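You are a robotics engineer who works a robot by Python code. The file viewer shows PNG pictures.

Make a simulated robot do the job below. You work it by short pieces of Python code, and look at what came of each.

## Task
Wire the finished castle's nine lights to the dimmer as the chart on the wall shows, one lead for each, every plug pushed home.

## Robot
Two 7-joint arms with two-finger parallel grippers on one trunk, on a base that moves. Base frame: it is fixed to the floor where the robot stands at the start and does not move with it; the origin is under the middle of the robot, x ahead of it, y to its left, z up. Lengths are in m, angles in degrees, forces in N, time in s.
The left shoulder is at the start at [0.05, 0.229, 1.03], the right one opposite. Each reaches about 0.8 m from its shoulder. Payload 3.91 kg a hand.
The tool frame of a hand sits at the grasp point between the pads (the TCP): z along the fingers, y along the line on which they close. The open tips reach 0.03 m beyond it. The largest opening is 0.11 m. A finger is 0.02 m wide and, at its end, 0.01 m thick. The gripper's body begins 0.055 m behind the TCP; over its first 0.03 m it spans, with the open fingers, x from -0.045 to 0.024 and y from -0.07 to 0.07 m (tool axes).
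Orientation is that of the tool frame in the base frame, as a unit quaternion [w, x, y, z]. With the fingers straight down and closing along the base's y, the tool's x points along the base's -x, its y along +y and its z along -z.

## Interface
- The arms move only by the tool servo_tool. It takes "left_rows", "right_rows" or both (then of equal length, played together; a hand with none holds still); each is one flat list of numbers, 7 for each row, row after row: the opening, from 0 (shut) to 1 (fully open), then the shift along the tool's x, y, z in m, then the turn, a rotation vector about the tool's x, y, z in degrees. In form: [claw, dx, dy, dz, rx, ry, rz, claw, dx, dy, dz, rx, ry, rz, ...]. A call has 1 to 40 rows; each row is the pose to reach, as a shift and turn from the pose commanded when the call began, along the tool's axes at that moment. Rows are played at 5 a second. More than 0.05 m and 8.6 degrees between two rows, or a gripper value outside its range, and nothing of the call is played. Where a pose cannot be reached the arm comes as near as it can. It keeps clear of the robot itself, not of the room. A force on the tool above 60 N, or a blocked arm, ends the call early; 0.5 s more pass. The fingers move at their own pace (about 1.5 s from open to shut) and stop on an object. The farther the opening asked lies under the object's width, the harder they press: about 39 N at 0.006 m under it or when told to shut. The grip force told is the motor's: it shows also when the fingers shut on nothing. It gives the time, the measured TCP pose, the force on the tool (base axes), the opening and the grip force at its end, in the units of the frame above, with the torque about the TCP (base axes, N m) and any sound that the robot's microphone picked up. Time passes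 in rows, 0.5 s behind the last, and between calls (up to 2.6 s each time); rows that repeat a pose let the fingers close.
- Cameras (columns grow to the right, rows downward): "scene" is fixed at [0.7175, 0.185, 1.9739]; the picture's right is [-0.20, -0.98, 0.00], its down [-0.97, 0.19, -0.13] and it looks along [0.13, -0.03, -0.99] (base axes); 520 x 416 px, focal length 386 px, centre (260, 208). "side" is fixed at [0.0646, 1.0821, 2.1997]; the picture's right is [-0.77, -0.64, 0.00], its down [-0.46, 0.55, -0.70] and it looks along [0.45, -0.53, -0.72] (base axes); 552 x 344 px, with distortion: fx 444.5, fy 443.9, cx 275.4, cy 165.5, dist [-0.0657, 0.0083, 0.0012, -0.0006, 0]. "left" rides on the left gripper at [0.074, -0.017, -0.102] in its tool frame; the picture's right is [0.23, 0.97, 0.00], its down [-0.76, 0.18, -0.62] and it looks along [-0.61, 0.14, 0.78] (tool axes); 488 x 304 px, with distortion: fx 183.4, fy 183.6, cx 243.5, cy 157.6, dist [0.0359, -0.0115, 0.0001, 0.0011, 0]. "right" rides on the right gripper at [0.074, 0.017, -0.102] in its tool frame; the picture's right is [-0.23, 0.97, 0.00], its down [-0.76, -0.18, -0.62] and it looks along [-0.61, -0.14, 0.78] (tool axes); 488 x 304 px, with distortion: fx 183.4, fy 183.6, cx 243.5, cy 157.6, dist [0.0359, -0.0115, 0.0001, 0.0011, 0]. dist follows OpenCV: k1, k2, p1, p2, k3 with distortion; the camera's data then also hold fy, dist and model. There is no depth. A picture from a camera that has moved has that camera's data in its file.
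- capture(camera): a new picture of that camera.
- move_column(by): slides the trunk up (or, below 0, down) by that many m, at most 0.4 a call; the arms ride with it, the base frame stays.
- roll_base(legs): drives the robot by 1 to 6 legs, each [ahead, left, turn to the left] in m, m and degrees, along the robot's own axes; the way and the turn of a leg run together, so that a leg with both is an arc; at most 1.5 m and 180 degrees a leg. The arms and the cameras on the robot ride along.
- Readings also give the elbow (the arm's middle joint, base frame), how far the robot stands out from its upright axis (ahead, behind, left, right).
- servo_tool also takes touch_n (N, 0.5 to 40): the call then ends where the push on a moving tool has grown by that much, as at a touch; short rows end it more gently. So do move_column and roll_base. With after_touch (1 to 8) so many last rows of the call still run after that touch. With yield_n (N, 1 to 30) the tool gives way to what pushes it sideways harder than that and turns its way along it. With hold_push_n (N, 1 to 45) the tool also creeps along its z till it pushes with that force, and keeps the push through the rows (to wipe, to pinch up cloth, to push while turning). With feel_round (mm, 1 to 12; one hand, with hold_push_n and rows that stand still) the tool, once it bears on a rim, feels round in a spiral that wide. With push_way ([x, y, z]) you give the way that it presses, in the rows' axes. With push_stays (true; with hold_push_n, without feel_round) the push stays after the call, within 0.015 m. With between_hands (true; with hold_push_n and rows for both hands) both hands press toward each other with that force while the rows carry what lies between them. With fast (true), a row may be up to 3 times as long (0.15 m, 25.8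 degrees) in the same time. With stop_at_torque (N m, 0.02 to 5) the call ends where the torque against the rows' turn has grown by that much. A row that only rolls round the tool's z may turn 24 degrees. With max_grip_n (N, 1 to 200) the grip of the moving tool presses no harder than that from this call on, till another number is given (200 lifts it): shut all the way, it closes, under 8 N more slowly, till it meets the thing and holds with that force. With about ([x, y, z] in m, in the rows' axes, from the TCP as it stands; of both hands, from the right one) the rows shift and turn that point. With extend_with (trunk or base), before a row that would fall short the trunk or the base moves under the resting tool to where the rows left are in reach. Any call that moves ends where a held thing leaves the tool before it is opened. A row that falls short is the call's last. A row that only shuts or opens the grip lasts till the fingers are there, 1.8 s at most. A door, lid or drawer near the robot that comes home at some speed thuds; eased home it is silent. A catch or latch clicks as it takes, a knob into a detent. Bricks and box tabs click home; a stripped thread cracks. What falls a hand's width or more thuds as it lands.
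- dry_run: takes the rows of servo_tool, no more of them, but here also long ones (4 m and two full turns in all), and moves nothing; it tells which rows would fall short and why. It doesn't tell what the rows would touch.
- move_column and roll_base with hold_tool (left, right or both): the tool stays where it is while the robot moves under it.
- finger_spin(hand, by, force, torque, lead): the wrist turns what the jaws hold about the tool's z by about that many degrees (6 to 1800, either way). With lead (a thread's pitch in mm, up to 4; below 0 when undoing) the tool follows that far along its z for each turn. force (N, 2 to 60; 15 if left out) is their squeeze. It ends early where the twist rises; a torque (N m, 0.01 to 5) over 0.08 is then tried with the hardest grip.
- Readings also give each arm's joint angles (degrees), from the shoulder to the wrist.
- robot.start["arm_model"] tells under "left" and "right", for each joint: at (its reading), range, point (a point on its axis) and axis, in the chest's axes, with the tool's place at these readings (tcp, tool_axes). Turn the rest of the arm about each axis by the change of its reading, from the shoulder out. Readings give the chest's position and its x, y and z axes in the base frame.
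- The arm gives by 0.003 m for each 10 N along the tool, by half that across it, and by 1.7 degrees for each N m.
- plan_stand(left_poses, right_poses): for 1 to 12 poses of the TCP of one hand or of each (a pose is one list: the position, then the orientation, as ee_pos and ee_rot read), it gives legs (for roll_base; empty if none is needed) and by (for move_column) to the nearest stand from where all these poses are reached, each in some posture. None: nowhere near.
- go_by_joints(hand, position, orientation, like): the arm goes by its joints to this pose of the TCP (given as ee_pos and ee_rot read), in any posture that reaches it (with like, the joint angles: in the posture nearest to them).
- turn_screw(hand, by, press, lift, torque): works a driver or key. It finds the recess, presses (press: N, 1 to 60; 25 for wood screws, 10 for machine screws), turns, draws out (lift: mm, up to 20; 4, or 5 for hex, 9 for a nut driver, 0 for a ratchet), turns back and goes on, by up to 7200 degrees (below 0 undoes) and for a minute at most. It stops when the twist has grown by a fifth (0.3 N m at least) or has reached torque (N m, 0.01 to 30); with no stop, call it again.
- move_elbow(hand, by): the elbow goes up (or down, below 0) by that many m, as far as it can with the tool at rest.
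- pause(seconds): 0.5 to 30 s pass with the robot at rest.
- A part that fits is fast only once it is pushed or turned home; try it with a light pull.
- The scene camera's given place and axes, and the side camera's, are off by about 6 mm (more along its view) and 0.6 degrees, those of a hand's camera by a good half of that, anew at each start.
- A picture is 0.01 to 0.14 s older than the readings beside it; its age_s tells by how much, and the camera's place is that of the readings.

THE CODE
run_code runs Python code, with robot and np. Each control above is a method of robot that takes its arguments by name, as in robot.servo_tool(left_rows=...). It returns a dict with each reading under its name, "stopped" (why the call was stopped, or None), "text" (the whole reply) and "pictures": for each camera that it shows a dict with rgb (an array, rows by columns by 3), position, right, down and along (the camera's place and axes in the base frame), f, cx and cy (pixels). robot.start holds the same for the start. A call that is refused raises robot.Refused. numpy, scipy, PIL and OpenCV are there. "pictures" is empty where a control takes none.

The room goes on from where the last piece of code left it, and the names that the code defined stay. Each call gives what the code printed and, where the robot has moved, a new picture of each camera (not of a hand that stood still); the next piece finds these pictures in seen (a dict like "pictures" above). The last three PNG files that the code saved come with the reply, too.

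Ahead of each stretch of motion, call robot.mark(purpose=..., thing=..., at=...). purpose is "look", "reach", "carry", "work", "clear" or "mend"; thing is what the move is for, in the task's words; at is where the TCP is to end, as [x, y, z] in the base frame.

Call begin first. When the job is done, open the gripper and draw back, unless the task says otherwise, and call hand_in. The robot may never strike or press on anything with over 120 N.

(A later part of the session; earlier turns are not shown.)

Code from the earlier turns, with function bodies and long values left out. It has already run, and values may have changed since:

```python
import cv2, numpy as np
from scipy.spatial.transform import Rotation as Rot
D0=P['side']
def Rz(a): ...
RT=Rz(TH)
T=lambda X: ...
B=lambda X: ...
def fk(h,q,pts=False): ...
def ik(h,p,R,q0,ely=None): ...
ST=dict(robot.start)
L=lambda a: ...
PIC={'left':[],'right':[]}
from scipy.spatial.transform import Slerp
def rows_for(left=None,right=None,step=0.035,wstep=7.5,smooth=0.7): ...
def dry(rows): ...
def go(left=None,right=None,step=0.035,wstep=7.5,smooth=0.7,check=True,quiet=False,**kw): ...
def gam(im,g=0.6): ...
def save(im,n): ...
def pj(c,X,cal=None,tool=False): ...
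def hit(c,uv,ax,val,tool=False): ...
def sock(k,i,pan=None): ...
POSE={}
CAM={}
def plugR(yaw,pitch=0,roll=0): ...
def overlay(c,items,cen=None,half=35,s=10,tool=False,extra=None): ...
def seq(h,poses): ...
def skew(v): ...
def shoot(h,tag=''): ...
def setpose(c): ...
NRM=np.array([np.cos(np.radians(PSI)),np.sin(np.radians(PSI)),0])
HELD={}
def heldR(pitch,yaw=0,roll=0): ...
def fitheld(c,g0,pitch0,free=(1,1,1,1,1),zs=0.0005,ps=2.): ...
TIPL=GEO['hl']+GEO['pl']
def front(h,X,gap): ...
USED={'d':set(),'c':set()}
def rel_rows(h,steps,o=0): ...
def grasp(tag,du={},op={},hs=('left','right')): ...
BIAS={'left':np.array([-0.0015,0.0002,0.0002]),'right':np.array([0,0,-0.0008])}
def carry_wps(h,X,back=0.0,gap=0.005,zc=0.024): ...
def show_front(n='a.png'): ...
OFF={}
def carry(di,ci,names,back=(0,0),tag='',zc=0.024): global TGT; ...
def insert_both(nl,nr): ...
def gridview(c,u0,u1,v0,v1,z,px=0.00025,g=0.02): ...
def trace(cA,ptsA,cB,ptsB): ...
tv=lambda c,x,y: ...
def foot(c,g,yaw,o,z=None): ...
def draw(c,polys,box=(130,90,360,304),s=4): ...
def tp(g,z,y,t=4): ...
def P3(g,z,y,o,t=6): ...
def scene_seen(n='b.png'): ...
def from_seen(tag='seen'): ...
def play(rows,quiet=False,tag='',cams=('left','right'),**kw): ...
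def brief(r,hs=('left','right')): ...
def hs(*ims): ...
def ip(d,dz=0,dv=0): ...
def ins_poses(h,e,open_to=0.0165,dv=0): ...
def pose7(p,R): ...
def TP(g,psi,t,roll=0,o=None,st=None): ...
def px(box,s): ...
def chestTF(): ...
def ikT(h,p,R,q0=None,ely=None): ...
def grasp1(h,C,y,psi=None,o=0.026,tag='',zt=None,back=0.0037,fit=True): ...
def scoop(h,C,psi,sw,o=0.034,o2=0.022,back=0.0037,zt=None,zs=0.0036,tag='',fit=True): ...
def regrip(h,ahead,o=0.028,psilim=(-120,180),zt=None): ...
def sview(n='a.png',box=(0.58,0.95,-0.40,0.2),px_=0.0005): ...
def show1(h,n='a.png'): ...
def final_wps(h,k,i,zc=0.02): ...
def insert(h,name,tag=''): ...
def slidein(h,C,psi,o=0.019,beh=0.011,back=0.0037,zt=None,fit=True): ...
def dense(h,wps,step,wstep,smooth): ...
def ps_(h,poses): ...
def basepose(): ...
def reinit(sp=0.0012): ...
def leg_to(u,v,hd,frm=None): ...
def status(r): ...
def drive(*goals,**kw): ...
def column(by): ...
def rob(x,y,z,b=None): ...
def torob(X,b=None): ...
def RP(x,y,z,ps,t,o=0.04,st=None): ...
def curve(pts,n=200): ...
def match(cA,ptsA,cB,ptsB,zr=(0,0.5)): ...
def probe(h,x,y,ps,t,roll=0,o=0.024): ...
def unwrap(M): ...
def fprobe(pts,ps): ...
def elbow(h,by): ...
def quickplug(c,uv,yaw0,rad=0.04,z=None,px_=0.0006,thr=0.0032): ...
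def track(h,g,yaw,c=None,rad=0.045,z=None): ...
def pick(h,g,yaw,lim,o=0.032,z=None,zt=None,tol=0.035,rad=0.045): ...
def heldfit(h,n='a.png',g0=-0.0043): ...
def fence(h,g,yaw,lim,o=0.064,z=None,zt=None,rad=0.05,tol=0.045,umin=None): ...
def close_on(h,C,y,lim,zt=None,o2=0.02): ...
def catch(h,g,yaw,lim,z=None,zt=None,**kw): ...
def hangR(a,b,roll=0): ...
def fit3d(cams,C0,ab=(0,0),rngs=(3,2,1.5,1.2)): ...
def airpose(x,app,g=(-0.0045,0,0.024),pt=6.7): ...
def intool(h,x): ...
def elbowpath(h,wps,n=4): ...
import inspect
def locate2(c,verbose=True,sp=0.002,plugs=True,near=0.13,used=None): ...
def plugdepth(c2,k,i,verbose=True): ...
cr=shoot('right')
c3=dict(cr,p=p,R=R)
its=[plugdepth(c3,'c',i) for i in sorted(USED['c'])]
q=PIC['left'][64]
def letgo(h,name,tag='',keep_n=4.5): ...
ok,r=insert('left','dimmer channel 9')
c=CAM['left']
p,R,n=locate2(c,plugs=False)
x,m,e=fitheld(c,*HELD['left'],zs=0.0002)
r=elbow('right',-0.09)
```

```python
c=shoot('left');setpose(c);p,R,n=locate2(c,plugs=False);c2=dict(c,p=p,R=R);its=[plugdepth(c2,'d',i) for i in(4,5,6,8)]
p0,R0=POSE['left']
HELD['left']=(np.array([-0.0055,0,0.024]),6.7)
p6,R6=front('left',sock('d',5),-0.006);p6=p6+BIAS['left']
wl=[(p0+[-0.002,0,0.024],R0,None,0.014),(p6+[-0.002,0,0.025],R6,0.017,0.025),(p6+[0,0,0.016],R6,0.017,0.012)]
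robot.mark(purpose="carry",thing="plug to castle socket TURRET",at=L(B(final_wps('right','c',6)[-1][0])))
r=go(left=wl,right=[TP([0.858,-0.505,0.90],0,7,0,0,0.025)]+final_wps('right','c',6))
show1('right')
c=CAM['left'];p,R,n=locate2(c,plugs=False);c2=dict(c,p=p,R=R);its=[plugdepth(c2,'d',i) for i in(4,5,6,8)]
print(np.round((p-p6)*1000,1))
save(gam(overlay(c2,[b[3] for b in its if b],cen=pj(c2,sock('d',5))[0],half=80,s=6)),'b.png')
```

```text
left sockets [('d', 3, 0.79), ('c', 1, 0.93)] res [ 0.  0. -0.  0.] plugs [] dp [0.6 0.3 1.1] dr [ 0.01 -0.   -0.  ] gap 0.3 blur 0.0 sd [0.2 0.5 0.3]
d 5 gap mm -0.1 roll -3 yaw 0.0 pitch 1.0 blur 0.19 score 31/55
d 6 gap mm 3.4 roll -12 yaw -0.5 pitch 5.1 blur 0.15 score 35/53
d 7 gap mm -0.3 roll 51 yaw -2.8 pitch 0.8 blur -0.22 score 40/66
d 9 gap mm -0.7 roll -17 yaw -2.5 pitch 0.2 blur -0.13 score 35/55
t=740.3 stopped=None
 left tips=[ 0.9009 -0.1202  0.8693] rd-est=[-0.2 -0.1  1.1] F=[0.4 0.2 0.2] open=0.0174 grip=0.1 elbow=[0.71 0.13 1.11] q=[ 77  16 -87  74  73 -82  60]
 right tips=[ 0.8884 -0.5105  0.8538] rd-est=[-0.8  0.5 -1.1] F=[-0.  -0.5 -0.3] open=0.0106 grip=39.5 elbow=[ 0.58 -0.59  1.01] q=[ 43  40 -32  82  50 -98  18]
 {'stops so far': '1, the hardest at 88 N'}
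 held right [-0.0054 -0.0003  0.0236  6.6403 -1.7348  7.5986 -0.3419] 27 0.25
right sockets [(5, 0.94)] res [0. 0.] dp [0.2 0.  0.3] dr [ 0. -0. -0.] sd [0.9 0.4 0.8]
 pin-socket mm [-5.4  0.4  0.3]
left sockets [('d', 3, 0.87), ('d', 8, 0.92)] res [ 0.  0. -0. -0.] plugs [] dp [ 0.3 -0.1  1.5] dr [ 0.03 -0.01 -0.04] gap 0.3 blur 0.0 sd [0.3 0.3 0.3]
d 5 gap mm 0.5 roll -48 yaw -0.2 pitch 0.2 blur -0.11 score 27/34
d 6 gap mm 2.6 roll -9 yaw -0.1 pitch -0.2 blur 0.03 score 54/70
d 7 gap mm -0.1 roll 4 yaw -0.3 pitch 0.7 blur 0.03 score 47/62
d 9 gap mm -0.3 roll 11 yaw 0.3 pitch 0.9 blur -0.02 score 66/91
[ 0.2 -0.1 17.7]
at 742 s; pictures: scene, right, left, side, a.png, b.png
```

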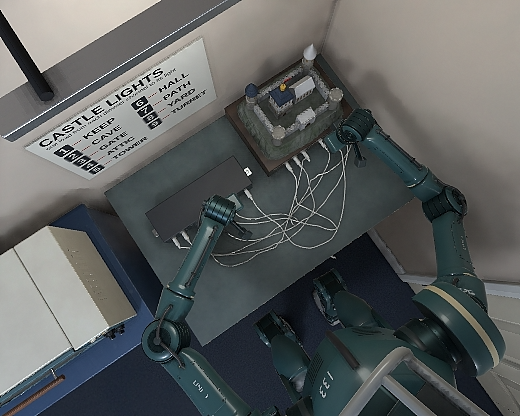

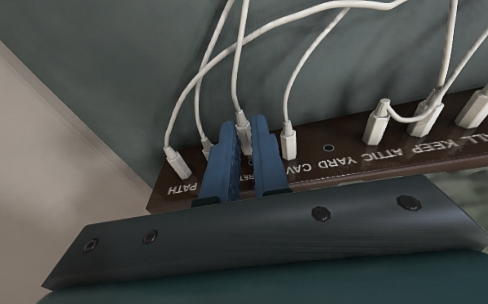

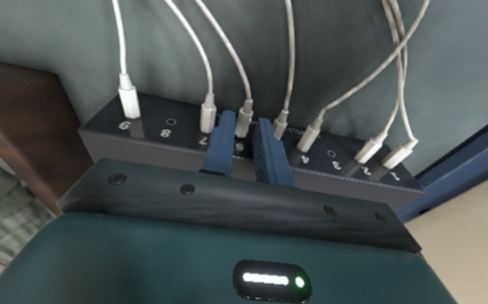

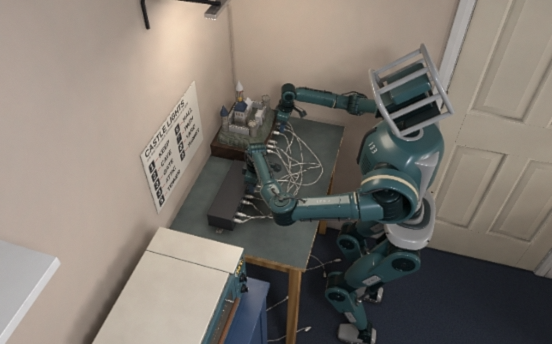

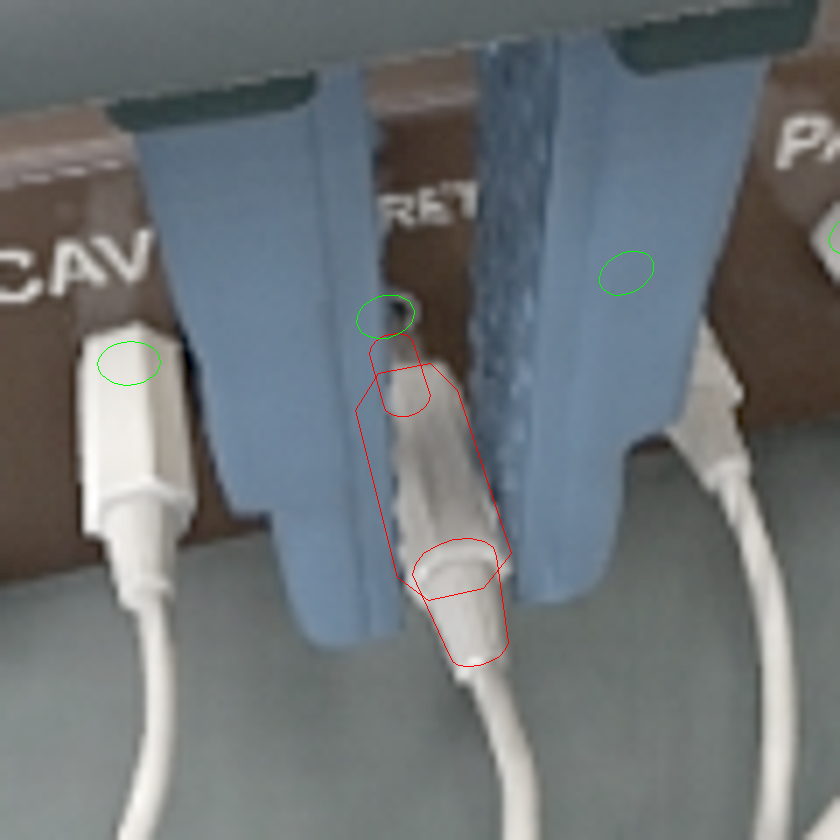

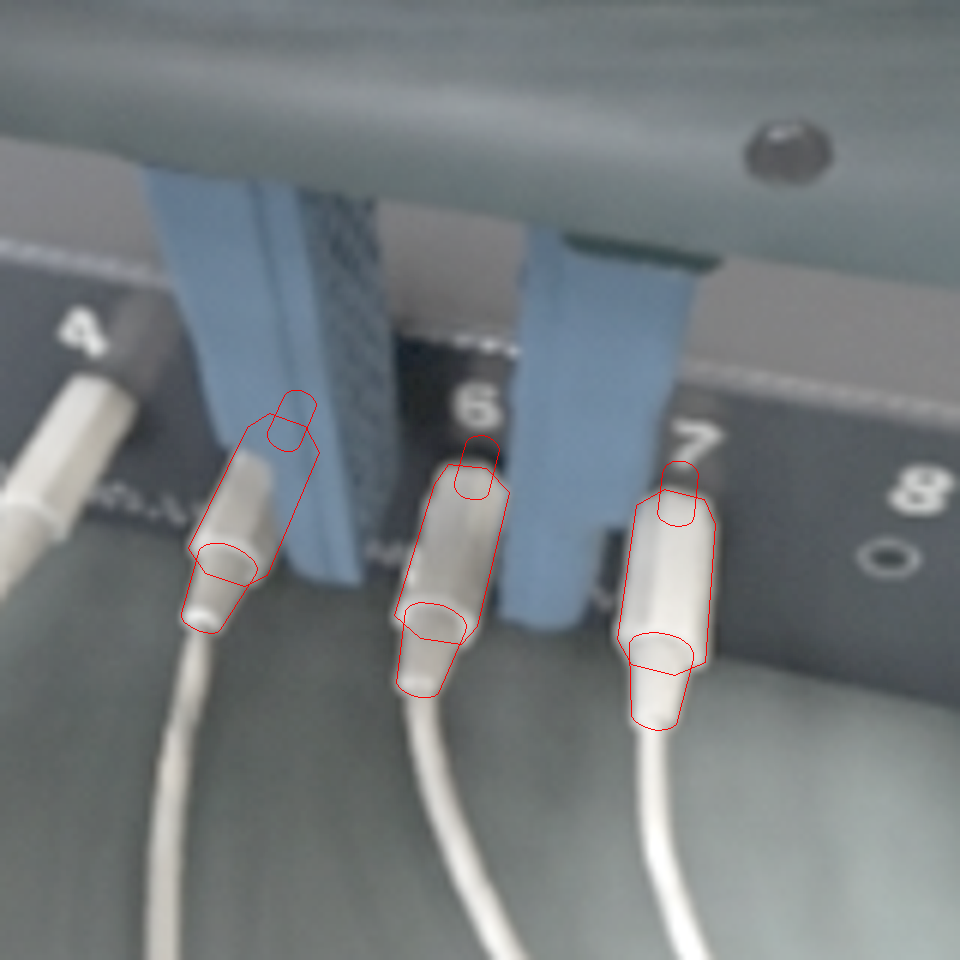

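```python
ok,r=insert('right','castle socket TURRET');print(ok)
if ok:
    letgo('right','castle socket TURRET')
    cr=shoot('right');setpose(cr);pp,RR,n=locate2(cr,plugs=False);[plugdepth(dict(cr,p=pp,R=RR),'c',i) for i in(5,6,8)]
    pL,RL=POSE['left'];tg=pL+(p6-BIAS['left']-p)+[0,0,0.0003]
    robot.mark(purpose="mend",thing="plug in dimmer channel 6 (stands out 3 mm)",at=L(B(tg)))
    M=seq('left',[(tg+[0,0,0.008],RL,0.017),(tg,RL,0.017),(tg,RL,0.017),(tg,RL,0)])
    r=play({'left':M},cams=('left',))
```

```text
t=744.9 stopped=None
 right tips=[ 0.9093 -0.511   0.8537] rd-est=[-4.6 -0.4 -1.9] F=[-11.2   1.4  -2. ] open=0.0106 grip=39.3 elbow=[ 0.6  -0.58  1.02] q=[ 46  38 -34  76  49 -97  16]
 {'heard': 'snap', 'stops so far': '1, the hardest at 88 N'}
  depth/offset mm [10.  -0.3 -1.6] n 1
True
t=746.9 stopped=None
 right tips=[ 0.9069 -0.5109  0.8538] rd-est=[0.4 0.1 0.3] F=[-0.1 -0.7  0.8] open=0.0176 grip=0.0 elbow=[ 0.6  -0.58  1.02] q=[ 46  38 -33  76  49 -97  16]
 {'stops so far': '1, the hardest at 88 N'}
right sockets [('c', 5, 0.94)] res [0. 0.] plugs [] dp [0.8 0.5 0.9] dr [ 0.01 -0.   -0.  ] gap 0.3 blur 0.0 sd [1.4 0.7 1.6]
c 6 gap mm -0.5 roll -5 yaw -0.7 pitch 0.3 blur -0.17 score 45/62
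c 7 gap mm -0.2 roll 10 yaw -0.5 pitch -2.8 blur -0.14 score 63/82
c 9 gap mm -0.9 roll 1 yaw -0.1 pitch 0.0 blur -0.23 score 80/95
t=749.3 stopped=None
 left tips=[ 0.901  -0.1204  0.8525] rd-est=[-0.4  0.1  1. ] F=[-0.1 -0.6  1. ] open=0.0109 grip=38.9 elbow=[0.71 0.13 1.1 ] q=[ 76  15 -88  73  72 -81  59]
 {'left_mean force': [0.1, -0.14, -0.07], 'right_mean force': [0.17, -0.05, -0.06], 'stops so far': '1, the hardest at 88 N'}
at 750 s; pictures: scene, right, left, side
```

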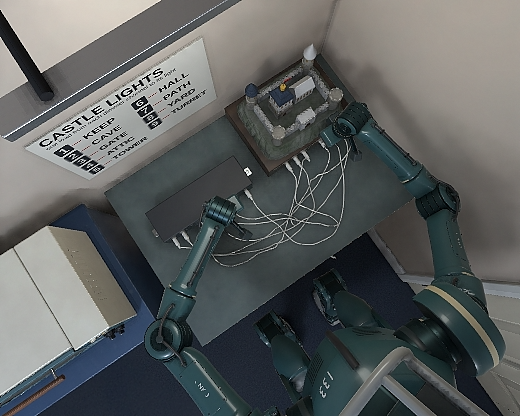

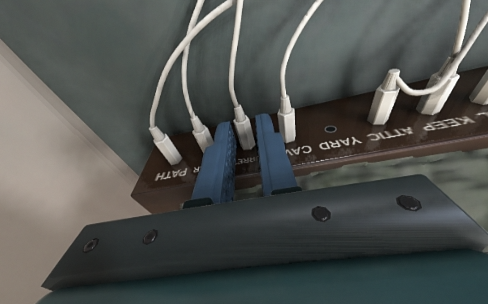

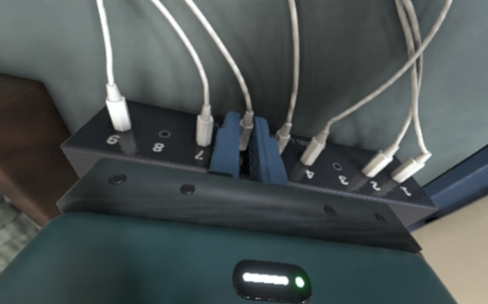

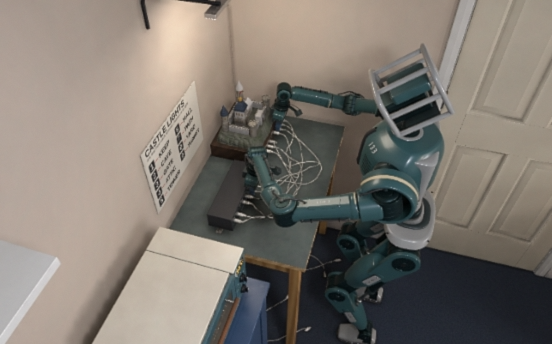

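```python
robot.mark(purpose="mend",thing="plug in dimmer channel 6 (stands out 3 mm)",at=L(B(POSE['left'][0]+NRM*0.003)))
M=rel_rows('left',[[0.0025,0,0],[0.005,0,0],[0.0075,0,0],[0.009,0,0]]);print(M[:,0])
r=play({'left':M},cams=('left',),touch_n=21)
c=CAM['left'];p,R,n=locate2(c,plugs=False);x,m,e=fitheld(c,*HELD['left'],zs=0.0002);print(x,np.round((p+R@x[:3]+R@heldR(6.7)[:,0]*TIPL-sock('d',5))*1000,1))
if 'snap' in str(r.get('heard')) or -T(ST['left_ft_force'])[0]>12:
    letgo('left','dimmer channel 6',keep_n=6)
    c=shoot('left');setpose(c);p,R,n=locate2(c,plugs=False);c2=dict(c,p=p,R=R);its=[plugdepth(c2,'d',i) for i in(3,4,5,6,8)]
    save(gam(overlay(c2,[b[3] for b in its if b],cen=pj(c2,sock('d',5))[0],half=80,s=6)),'b.png')
```

```text
[0. 0. 0. 0.]
t=752.8 stopped=None
 left tips=[ 0.91   -0.1204  0.8525] rd-est=[-5.6 -0.2 -0.3] F=[-14.    3.2   1. ] open=0.0108 grip=38.5 elbow=[0.7  0.12 1.1 ] q=[ 76  14 -88  70  72 -81  58]
 {'stops so far': '1, the hardest at 88 N'}
left sockets [('d', 3, 0.88), ('d', 8, 0.94)] res [-0.  0. -0. -0.] plugs [] dp [ 0.4 -0.9  0.9] dr [ 0.05 -0.   -0.06] gap 0.3 blur 0.0 sd [0.2 0.2 0.2]
[ -0.006    0.0006   0.024    6.7023   0.4896 -17.6235  -0.2438] [ 9.6  0.4 -0.2]
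t=754.7 stopped=None
 left tips=[ 0.907  -0.1203  0.8525] rd-est=[-0.1  0.3  0.1] F=[-0.4  0.1 -0.1] open=0.0183 grip=0.1 elbow=[0.7  0.12 1.11] q=[ 76  14 -88  71  71 -81  58]
 {'stops so far': '1, the hardest at 88 N'}
left sockets [('d', 3, 0.87), ('d', 8, 0.95)] res [-0.   0.1 -0.  -0. ] plugs [] dp [-0.  -0.7  1.3] dr [ 0.09 -0.   -0.11] gap 0.3 blur 0.0 sd [0.2 0.3 0.3]
d 4 gap mm 0.0 roll -7 yaw 0.2 pitch 0.6 blur 0.01 score 58/83
d 5 gap mm 0.4 roll -31 yaw -0.3 pitch 0.2 blur -0.20 score 32/43
d 6 gap mm -0.8 roll 28 yaw -0.9 pitch -0.7 blur -0.08 score 63/83
d 7 gap mm -0.4 roll -0 yaw -0.5 pitch -0.3 blur -0.12 score 48/61
d 9 gap mm -0.4 roll 13 yaw 0.2 pitch 0.7 blur -0.08 score 66/92
at 756 s; pictures: scene, left, side, b.png
```

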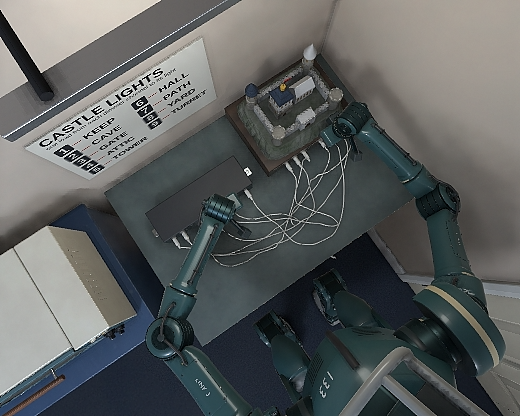

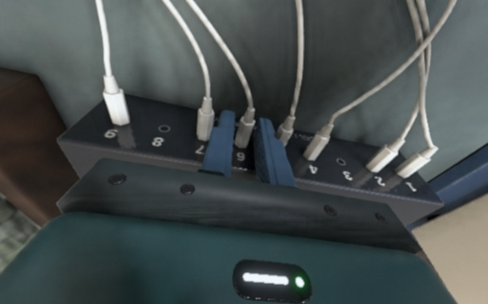

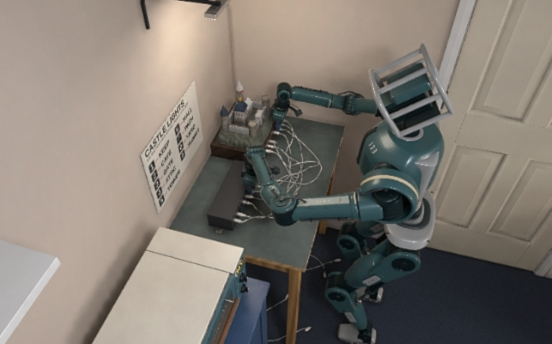

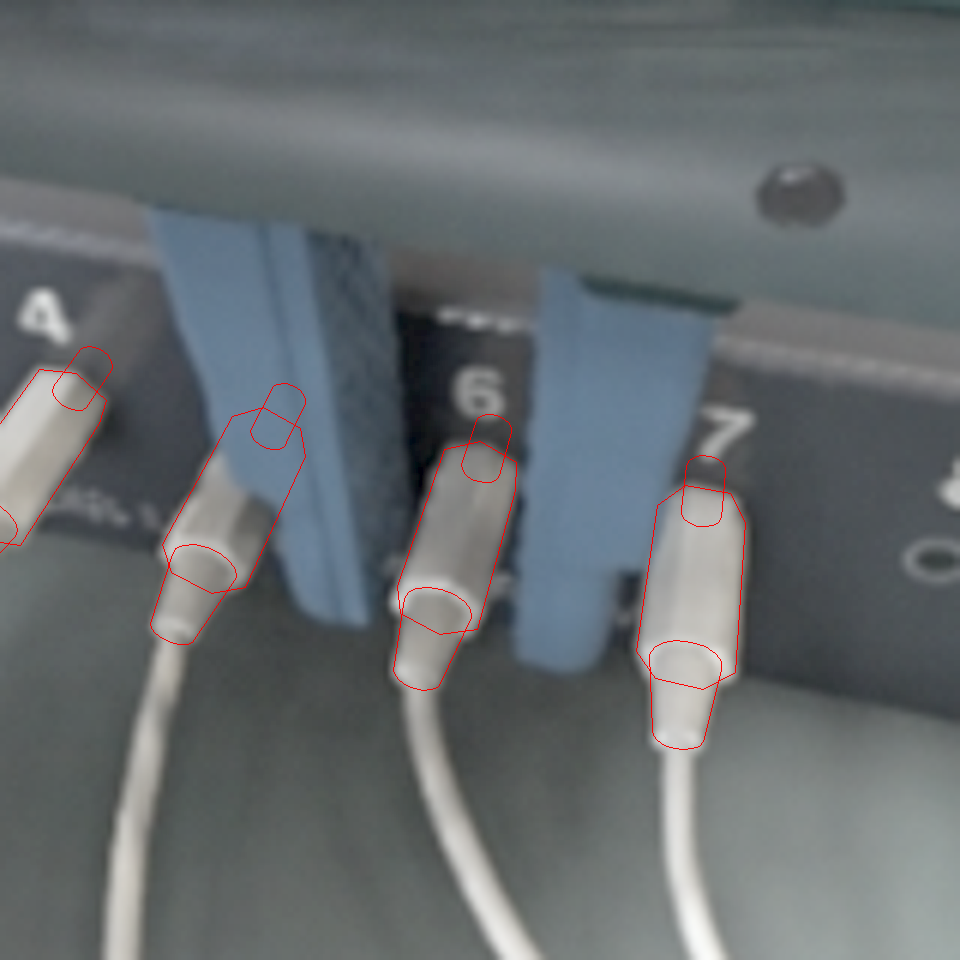

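```python
S=[robot.capture(camera='side')['pictures']['side']['rgb'].astype(float) for _ in range(4)]
sm=np.mean(S,0).astype(np.uint8)
save(gam(cv2.resize(sm[230:344,230:400],None,fx=8,fy=8,interpolation=cv2.INTER_CUBIC)),'a.png')
```

```text
at 761 s; pictures: a.png
```

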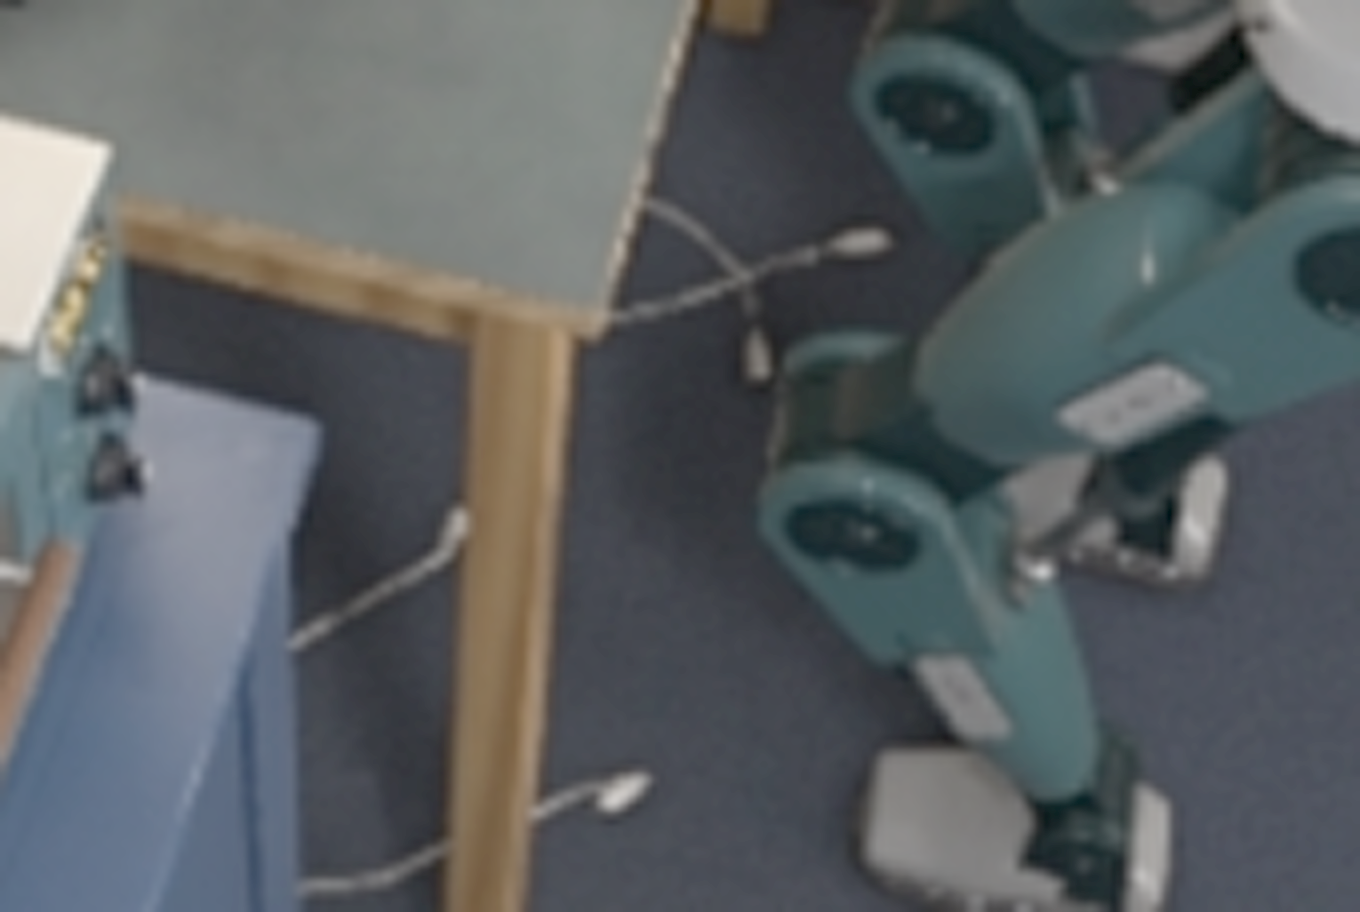

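```python
cS=D0|{'rgb':sm}
for n_,q in dict(p4b=(757,355),p4b_rear=(750,315),p4a=(862,241),B1=(622,793),B1a=(650,778),B1b=(598,808),B1c=(590,788),B1d=(535,815),B2=(457,525),B2r=(445,550),B2c=(295,645),Bc=(300,885)).items():
    print(n_,np.round(hit(cS,(230+q[0]/8-.5,230+q[1]/8-.5),2,0.005),3))
save(gam(gridview(cS,0.45,0.95,-0.55,0.15,0.005,px=0.0006,g=0.05)),'a.png')
print(basepose())
```

```text
p4b [ 0.586 -0.342  0.005]
p4b_rear [ 0.597 -0.372  0.005]
p4a [ 0.533 -0.453  0.005]
B1 [ 0.603 -0.007  0.005]
B1a [ 0.588 -0.022  0.005]
B1b [0.616 0.006 0.005]
B1c [ 0.624 -0.005  0.005]
B1d [0.653 0.022 0.005]
B2 [ 0.753 -0.159  0.005]
B2r [ 0.756 -0.139  0.005]
B2c [ 0.833 -0.047  0.005]
Bc [0.783 0.107 0.005]
[ 0.3561 -0.1623 -0.5579  1.1794]
at 761 s; pictures: a.png
```

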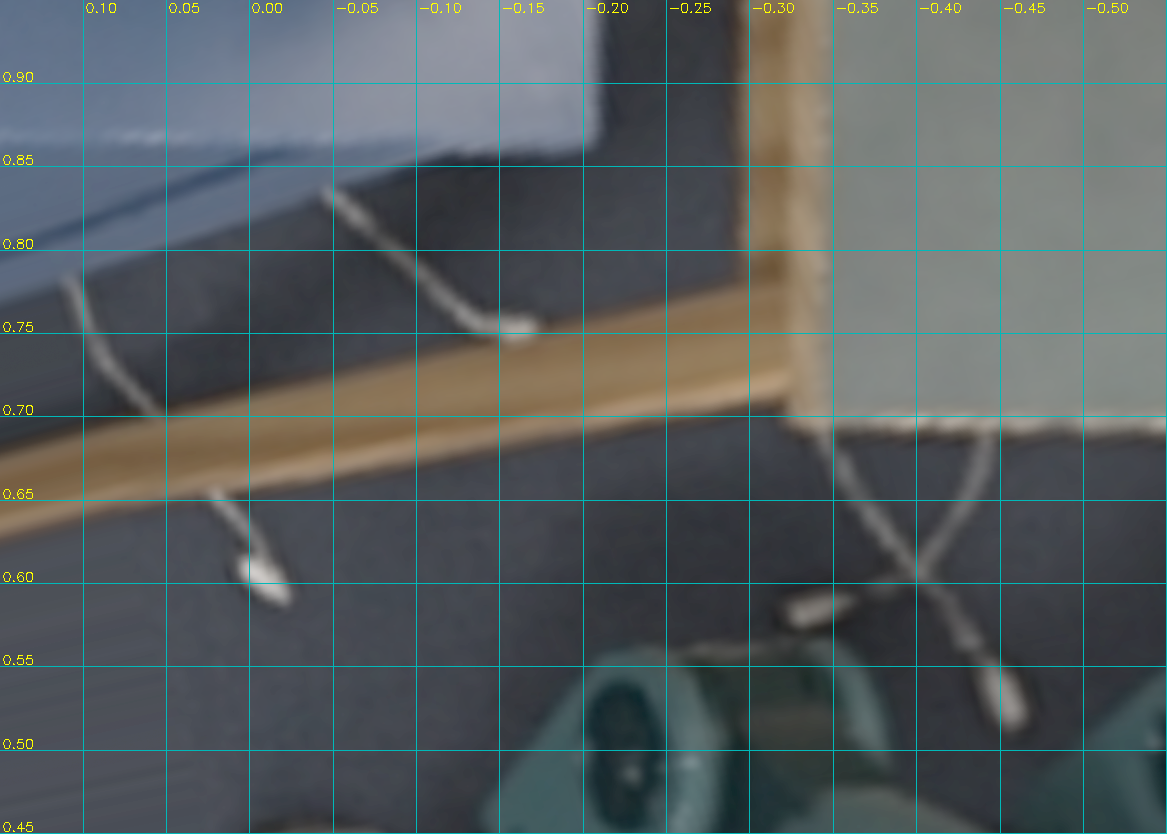

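```python
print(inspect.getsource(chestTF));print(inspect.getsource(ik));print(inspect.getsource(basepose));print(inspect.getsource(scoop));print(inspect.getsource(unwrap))
c_,A_=chestTF();print(torob(T(c_)),np.round(Rz(-np.radians(basepose()[2]))@RT.T@A_ if False else RT.T@A_,3))
print([ (j['range']) for j in robot.start['arm_model']['right']['joints']] if 'joints' in robot.start['arm_model']['right'] else robot.start['arm_model']['right'])
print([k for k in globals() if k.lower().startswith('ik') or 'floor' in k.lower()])
```

```text
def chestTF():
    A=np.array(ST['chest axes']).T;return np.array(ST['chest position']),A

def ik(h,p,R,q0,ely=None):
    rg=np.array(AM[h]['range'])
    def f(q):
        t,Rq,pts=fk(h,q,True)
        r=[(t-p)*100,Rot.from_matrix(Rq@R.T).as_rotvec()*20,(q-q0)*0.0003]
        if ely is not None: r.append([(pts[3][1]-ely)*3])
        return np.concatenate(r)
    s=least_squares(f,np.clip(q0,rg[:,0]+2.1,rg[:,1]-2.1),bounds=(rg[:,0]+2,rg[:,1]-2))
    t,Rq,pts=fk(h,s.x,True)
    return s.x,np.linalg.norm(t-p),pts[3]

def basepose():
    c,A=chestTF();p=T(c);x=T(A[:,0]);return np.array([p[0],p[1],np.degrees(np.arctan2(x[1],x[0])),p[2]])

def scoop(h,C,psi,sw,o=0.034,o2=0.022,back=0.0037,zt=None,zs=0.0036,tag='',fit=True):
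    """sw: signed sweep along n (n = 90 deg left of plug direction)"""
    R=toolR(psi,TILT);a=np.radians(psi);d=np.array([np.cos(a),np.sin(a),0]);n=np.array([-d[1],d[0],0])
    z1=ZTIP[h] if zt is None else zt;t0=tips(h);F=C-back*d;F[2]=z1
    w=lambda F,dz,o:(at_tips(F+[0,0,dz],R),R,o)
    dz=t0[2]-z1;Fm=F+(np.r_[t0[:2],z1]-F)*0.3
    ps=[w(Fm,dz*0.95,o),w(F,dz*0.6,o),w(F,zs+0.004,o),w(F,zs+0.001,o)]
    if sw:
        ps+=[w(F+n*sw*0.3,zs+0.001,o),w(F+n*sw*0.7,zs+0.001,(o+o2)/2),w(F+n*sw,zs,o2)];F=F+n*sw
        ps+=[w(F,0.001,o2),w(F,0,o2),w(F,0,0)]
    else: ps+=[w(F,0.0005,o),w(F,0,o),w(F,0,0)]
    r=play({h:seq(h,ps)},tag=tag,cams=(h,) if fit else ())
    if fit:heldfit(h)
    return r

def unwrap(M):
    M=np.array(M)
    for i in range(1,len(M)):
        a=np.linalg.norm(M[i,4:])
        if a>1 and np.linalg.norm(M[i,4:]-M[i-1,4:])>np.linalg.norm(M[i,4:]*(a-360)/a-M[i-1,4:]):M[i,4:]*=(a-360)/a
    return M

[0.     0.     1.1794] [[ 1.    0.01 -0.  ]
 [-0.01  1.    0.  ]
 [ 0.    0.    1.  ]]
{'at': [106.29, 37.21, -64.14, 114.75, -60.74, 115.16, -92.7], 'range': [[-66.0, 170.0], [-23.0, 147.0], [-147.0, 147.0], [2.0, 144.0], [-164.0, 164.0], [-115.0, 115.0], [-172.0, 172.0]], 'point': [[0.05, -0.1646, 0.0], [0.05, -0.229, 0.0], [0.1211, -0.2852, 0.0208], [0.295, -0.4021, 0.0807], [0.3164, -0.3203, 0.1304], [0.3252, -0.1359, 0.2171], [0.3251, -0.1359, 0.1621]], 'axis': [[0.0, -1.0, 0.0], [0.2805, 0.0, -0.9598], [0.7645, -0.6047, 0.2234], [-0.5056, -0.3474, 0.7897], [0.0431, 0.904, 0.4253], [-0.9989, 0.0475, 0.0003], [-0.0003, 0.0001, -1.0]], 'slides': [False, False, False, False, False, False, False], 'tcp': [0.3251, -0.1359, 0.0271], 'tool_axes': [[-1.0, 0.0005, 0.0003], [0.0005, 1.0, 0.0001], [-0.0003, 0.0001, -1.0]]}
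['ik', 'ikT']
at 761 s; pictures: none, as the robot has not moved
```

```python
def ikH(h,p,R,b,q0,zc=0.78):
    A=Rz(np.radians(b[2]));c=np.array([b[0],b[1],zc])
    q,e,el=ik(h,A.T@(p-c),A.T@R,np.array(q0,float));t,Rq=fk(h,q);er=np.degrees(np.linalg.norm(Rot.from_matrix(Rq@(A.T@R).T).as_rotvec()))
    return q,e,er,c+A@el
def simpath(h,b,wps,q0,zc=0.78,n=4,show=True):
    A=Rz(np.radians(b[2]));c=np.array([b[0],b[1],zc]);t,Rq=fk(h,np.array(q0,float));p0,R0=c+A@t,A@Rq;q=q0
    for w in wps:
        sl=Slerp([0,1],Rot.from_matrix([R0,w[1]]))
        for s in np.arange(1,n+1)/n:
            q,e,er,el=ikH(h,p0+(w[0]-p0)*s,sl(s).as_matrix(),b,q,zc)
            if show and s in(0.5,1):print(np.round(q).astype(int),round(e,4),round(er,1),np.round(el,2))
        p0,R0=w[0],w[1]
    return q
def RPb(b,x,y,z,ps,t,o=0.04):return TP(rob(x,y,z,b),b[2]+ps,t,0,o)
b0=basepose();q1=simpath('right',b0,[TP([0.85,-0.45,0.92],8,5),TP([0.77,-0.19,0.93],25,0)],ST['right_joint angles'],zc=1.18)
for b in [(0.176,-0.30,90),(0.19,-0.30,80)]:
    print(b,np.round(Rz(-np.radians(b[2]))@[0.586-b[0],-0.338-b[1],0],3))
    simpath('right',b,[RPb(b,0.45,-0.11,0.27,35,3),RPb(b,0.33,-0.255,0.10,45,7),RPb(b,0.17,-0.355,0.06,40,7),TP([0.586,-0.338,0.035],105,7),TP([0.586,-0.338,0.002],105,7)],q1)
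```

```text
[  45   40  -33   88   52 -104   19] 0.0 0.0 [ 0.59 -0.58  1.02]
[  45   40  -32   97   55 -111   23] 0.0 0.0 [ 0.59 -0.58  1.02]
[  53   31  -49  105   61 -113   38] 0.0 0.0 [ 0.63 -0.54  1.03]
[  61   14  -62  101   64 -113   49] 0.0 0.0 [ 0.67 -0.45  1.04]
(0.176, -0.3, 90) [-0.038 -0.41   0.   ]
[ 51  23 -69  96  54 -95  34] 0.0 0.0 [ 0.51 -0.02  0.6 ]
[ 43  24 -74  78  49 -74  18] 0.0 0.0 [ 0.51 -0.05  0.57]
[ 33  34 -77  78  45 -57  11] 0.0 0.0 [ 0.56 -0.1   0.56]
[ 24  37 -81  66  46 -36  -1] 0.0 0.0 [ 0.58 -0.14  0.55]
[ 14  44 -79  70  39 -28   6] 0.0 0.0 [ 0.61 -0.19  0.55]
[  3  48 -76  67  32 -18  11] 0.0 0.0 [ 0.62 -0.23  0.56]
[-20  45 -53  63  16 -11  21] 0.0 0.0 [ 0.61 -0.32  0.56]
[-32  36 -39  50  15   3  21] 0.0 0.0 [ 0.58 -0.37  0.55]
[-27  33 -43  41  15   7  23] 0.0 0.0 [ 0.56 -0.36  0.54]
[-21  29 -49  28  14  13  27] 0.0 0.0 [ 0.54 -0.34  0.52]
(0.19, -0.3, 80) [ 0.031 -0.397  0.   ]
[ 51  23 -69  96  54 -95  34] 0.0 0.0 [ 0.57 -0.08  0.6 ]
[ 43  24 -74  78  49 -74  18] 0.0 0.0 [ 0.57 -0.11  0.57]
[ 33  34 -77  78  45 -57  11] 0.0 0.0 [ 0.6  -0.17  0.56]
[ 24  37 -81  66  46 -36  -1] 0.0 0.0 [ 0.61 -0.21  0.55]
[ 14  44 -79  70  39 -28   6] 0.0 0.0 [ 0.63 -0.26  0.55]
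[  3  48 -76  67  32 -18  11] 0.0 0.0 [ 0.64 -0.31  0.56]
[-12  46 -62  64  21 -12  18] 0.0 0.0 [ 0.63 -0.36  0.56]
[-23  41 -50  56  16  -4  20] 0.0 0.0 [ 0.6  -0.41  0.55]
[-19  38 -55  48  18  -1  21] 0.0 0.0 [ 0.59 -0.39  0.54]
[-14  35 -61  38  18   4  23] 0.0 0.0 [ 0.57 -0.37  0.52]
at 761 s; pictures: none, as the robot has not moved
```

```python
hd=basepose()[2]
pl,Rl=POSE['left'];pr,Rr=POSE['right']
wl=[(pl+[-0.003,0,0.024],Rl,None,0.014),(pl+[-0.04,0.01,0.07],Rl,0.03),RP(0.41,0.22,1.0,5,0,0.035)]
wr=[(pr+[-0.003,0,0.024],Rr,None,0.014),(pr+[-0.04,0.015,0.07],Rr,0.03),TP([0.77,-0.21,0.95],25,0,0,0.04)]
robot.mark(purpose="clear",thing="plugs in channel 6 and TURRET",at=L(B(wr[-1][0])))
r=go(left=wl,right=wr)
status(r)
c=CAM['left'];save(gam(cv2.resize(c['rgb'][::-1,::-1],None,fx=2,fy=2,interpolation=cv2.INTER_CUBIC)),'a.png')
```

```text
t=766.2 stopped=None
 left tips=[0.7682 0.0537 1.    ] rd-est=[0.  0.1 0.1] F=[ 0.1 -1.1  0.8] open=0.0363 grip=0.0 elbow=[0.61 0.3  1.17] q=[  86   54  -77  115   92 -100   66]
 right tips=[ 0.7699 -0.2097  0.9503] rd-est=[-0.2  0.8  0.4] F=[-0.2  0.1  0.2] open=0.045 grip=0.1 elbow=[ 0.69 -0.49  1.11] q=[  76   22  -75  104   79 -102   53]
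 {'stops so far': '1, the hardest at 88 N'}
t 766.2 stopped None base [ 0.356 -0.162 -0.553  1.179] out [0.462, 0.295, 0.534, 0.388] heard None [-0.399, 0.104]
   left [0.768 0.054 1.   ] elbow [0.61 0.3  1.17] q [  86   54  -77  115   92 -100   66] F [ 0.1 -1.1  0.8] 0.0363
   right [ 0.77 -0.21  0.95] elbow [ 0.69 -0.49  1.11] q [  76   22  -75  104   79 -102   53] F [-0.2  0.1  0.2] 0.045
at 768 s; pictures: scene, right, left, side, a.png
```

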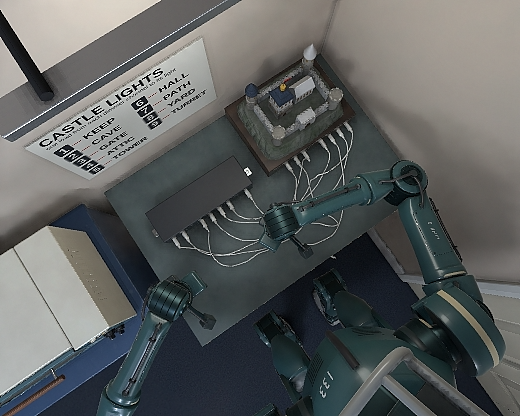

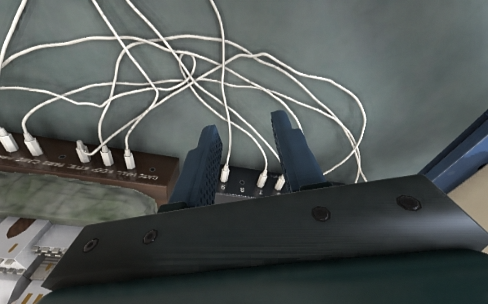

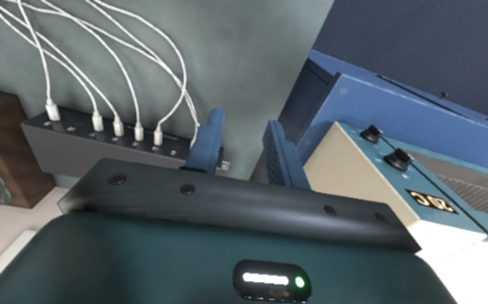

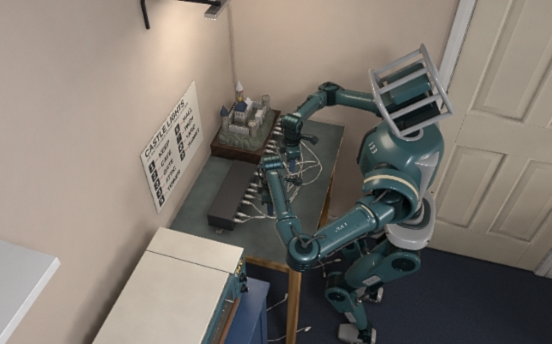

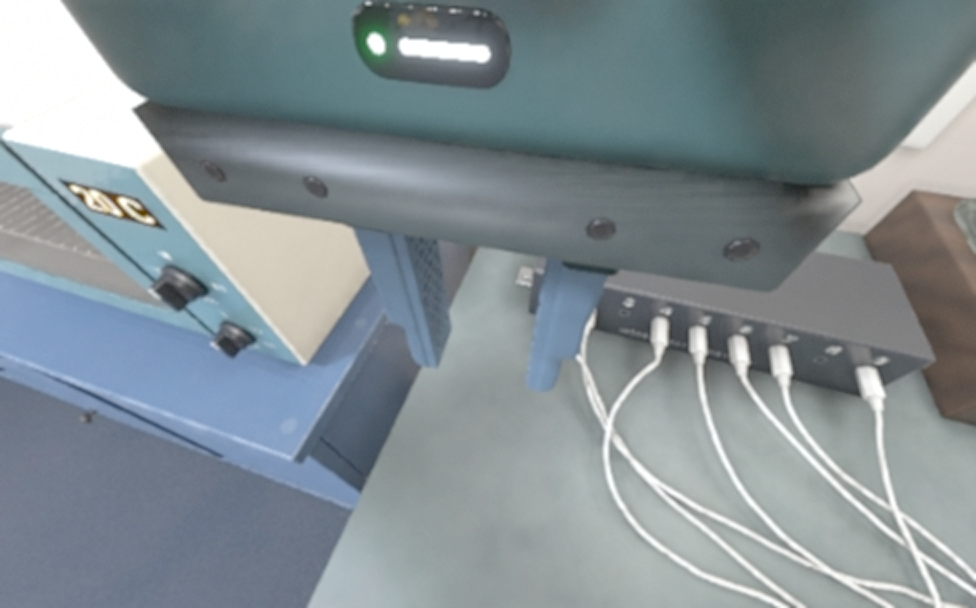

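```python
robot.mark(purpose="mend",thing="lead that fell on the floor",at=L(B([0.586,-0.338,0.035])))
r=drive((0.176,-0.295,90))
assert r['stopped'] is None and T(ST['right_elbow'])[0]<0.53
r=column(-0.4)
hd=basepose()[2]
wr=[RP(0.45,-0.11,0.27,35,3,0.05),RP(0.33,-0.255,0.10,45,7,0.05),RP(0.17,-0.355,0.06,35,7,0.05),TP([0.588,-0.343,0.035],105,7,0,0.045,0.025)]
elbowpath('right',wr);print(dry(rows_for(right=wr)))
```

```text
t 773.4 stopped None base [ 0.175 -0.296 90.374  1.178] out [0.462, 0.295, 0.533, 0.388] heard None [-0.399, 0.104]
   left [-0.048  0.113  1.   ] elbow [-0.3  -0.05  1.17] q [ 86  54 -77 115  92 -99  66] F [ 0.6  0.5 -0.1] 0.0342
   right [0.216 0.119 0.951] elbow [0.5  0.04 1.11] q [  76   22  -75  104   79 -102   53] F [-0.1 -0.1 -1. ] 0.0405
t 779.3 stopped None base [ 0.175 -0.296 90.392  0.78 ] out [0.462, 0.295, 0.534, 0.388] heard None [0.0, 0.503]
   left [-0.048  0.111  0.602] elbow [-0.29 -0.05  0.77] q [  86   54  -78  115   92 -100   66] F [0.  0.3 0. ] 0.0342
   right [0.215 0.119 0.551] elbow [0.5  0.04 0.71] q [  76   22  -75  104   79 -102   53] F [0.  0.  0.6] 0.0405
[ 64  27 -85  97  65 -85  40] 0.0 [0.53 0.01 0.66] r 0.47
[ 54  25 -90  78  58 -66  24] 0.0 [ 0.52 -0.01  0.61] r 0.45
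[ 44  34 -95  78  52 -50  19] 0.0 [ 0.56 -0.06  0.59] r 0.45
[ 34  37 -99  66  50 -30   9] 0.0 [ 0.57 -0.1   0.56] r 0.44
[ 23  45 -94  70  37 -24  20] 0.0 [ 0.61 -0.15  0.56] r 0.46
[  8  48 -85  67  24 -16  29] 0.0 [ 0.62 -0.21  0.56] r 0.45
[-19  46 -57  63   5 -10  39] 0.0 [ 0.61 -0.31  0.56] r 0.44
[-34  35 -35  48  -1   5  34] 0.0 [ 0.57 -0.37  0.55] r 0.40
every row is in reach
at 782 s; pictures: scene, right, left, side
```

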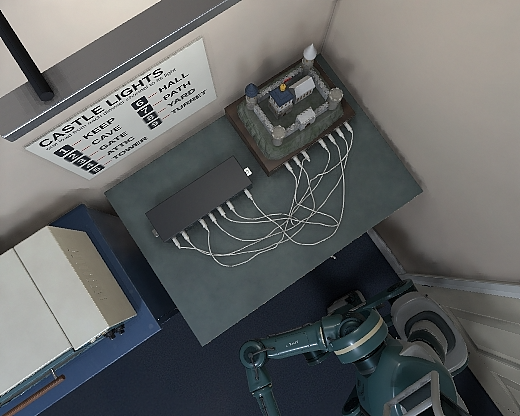

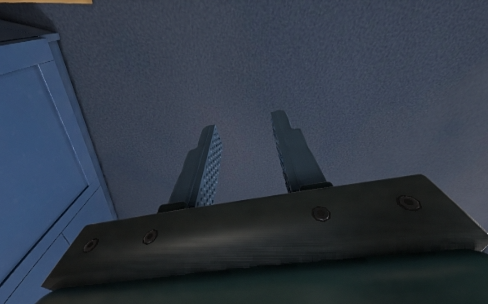

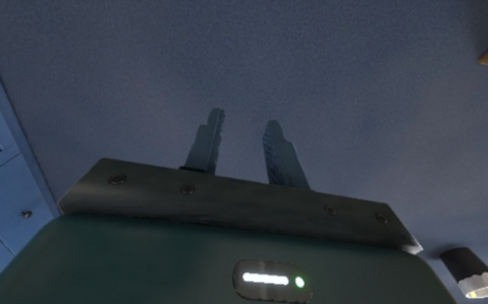

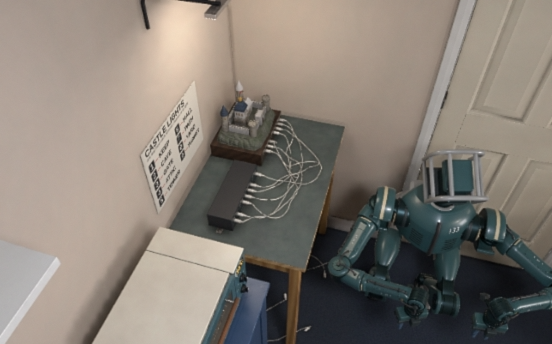

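```python
robot.mark(purpose="mend",thing="plug of the lead on the floor",at=L(B(wr[-1][0])))
r=go(right=wr,cams=('right',));status(r)
f=track('right',(0.586,-0.338),105,z=0.0052,rad=0.03)
save(gam(gridview(CAM['right'],0.50,0.68,-0.46,-0.27,0.0052,px=0.00025,g=0.02)),'b.png')
if f:save(gam(overlay(CAM['right'],[(f[0],plugR(f[1]))])),'a.png')
```

```text
t=790.9 stopped=None
 right tips=[ 0.5888 -0.3429  0.0349] rd-est=[ 0.1 -0.1 -0.2] F=[ 0.7  0.3 -0.4] open=0.045 grip=0.0 elbow=[ 0.57 -0.37  0.55] q=[-34  34 -34  48  -6   5  38]
 {'stops so far': '1, the hardest at 88 N'}
t 790.9 stopped None base [ 0.175 -0.297 90.392  0.779] out [0.456, 0.295, 0.534, 0.478] heard None [0.0, 0.503]
   left [-0.048  0.111  0.602] elbow [-0.29 -0.05  0.77] q [ 86  54 -78 115  92 -99  66] F [-0.1  0.2  0.4] 0.0342
   right [ 0.589 -0.343  0.035] elbow [ 0.57 -0.37  0.55] q [-34  34 -34  48  -6   5  38] F [ 0.7  0.3 -0.4] 0.045
plug [ 0.5831 -0.3321  0.0052] 104.9 (75, 0.27, np.float64(-0.25)) blob 249
at 792 s; pictures: scene, right, side, b.png, a.png
```

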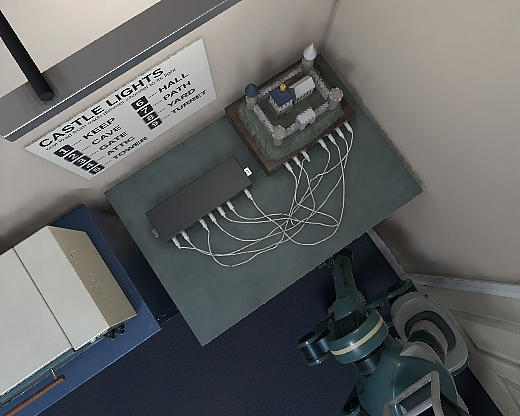

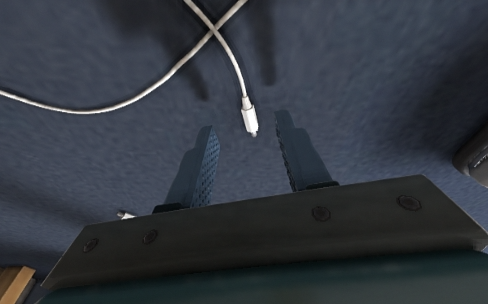

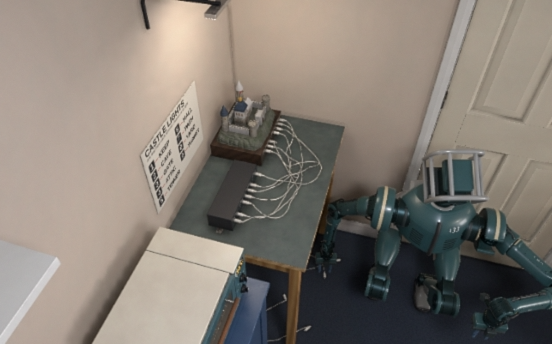

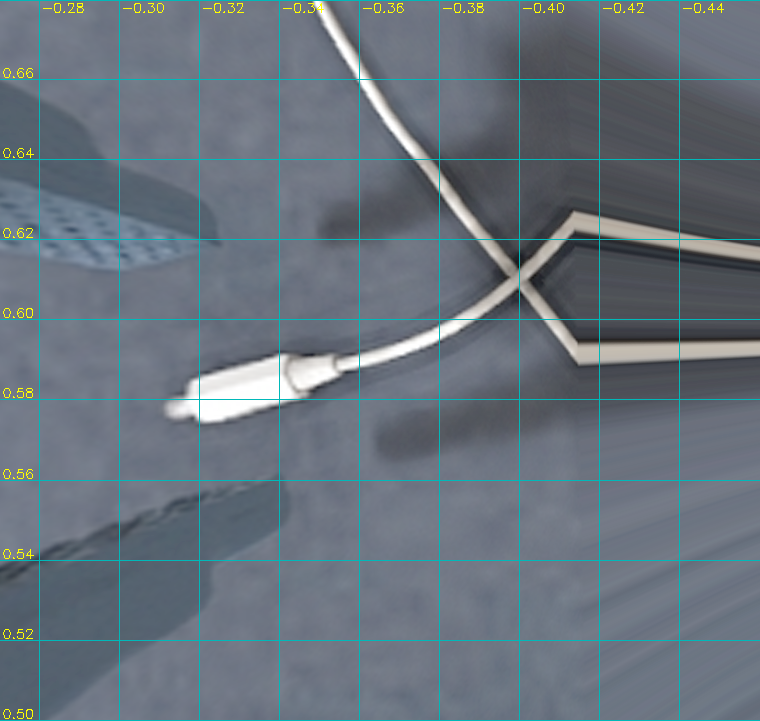

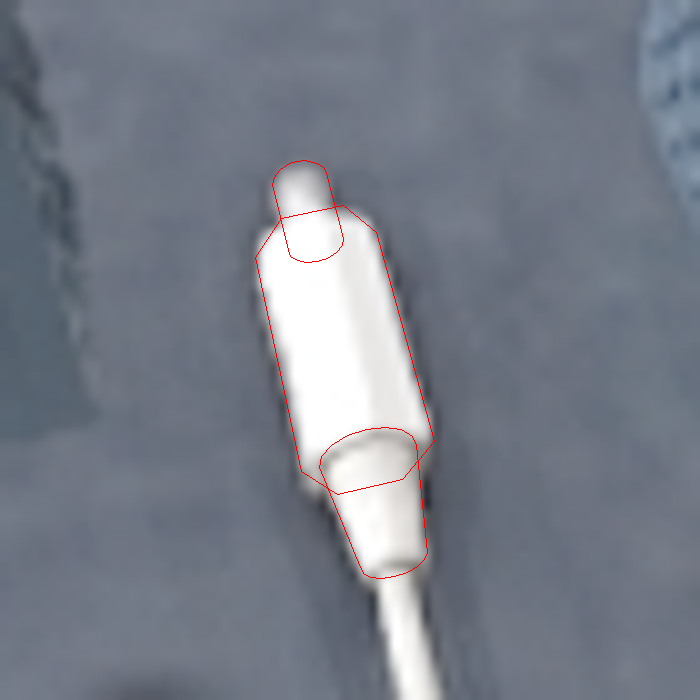

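```python
robot.mark(purpose="reach",thing="plug of the lead on the floor",at=L(B([0.584,-0.336,0.032])))
r=pick('right',(0.5831,-0.3321),105,(85,125),o=0.028,z=0.0052,zt=0.002,rad=0.025)
```

```text
plug [ 0.5831 -0.3321  0.0052] 104.9 (75, 0.26, np.float64(-0.25)) blob 247
t=795.4 stopped=None
 right tips=[ 0.584  -0.3359  0.0016] rd-est=[ 0.1 -0.4 -0.6] F=[0.6 0.7 0.2] open=0.0106 grip=38.8 elbow=[ 0.53 -0.34  0.51] q=[-23  27 -37  28  -7  13  37]
 {'stops so far': '1, the hardest at 88 N'}
 held right [-0.0067 -0.0002  0.0253  6.7132 -0.0755 -0.053  -0.0274] 18 0.17
at 796 s; pictures: scene, right, side, a.png, b.png
```

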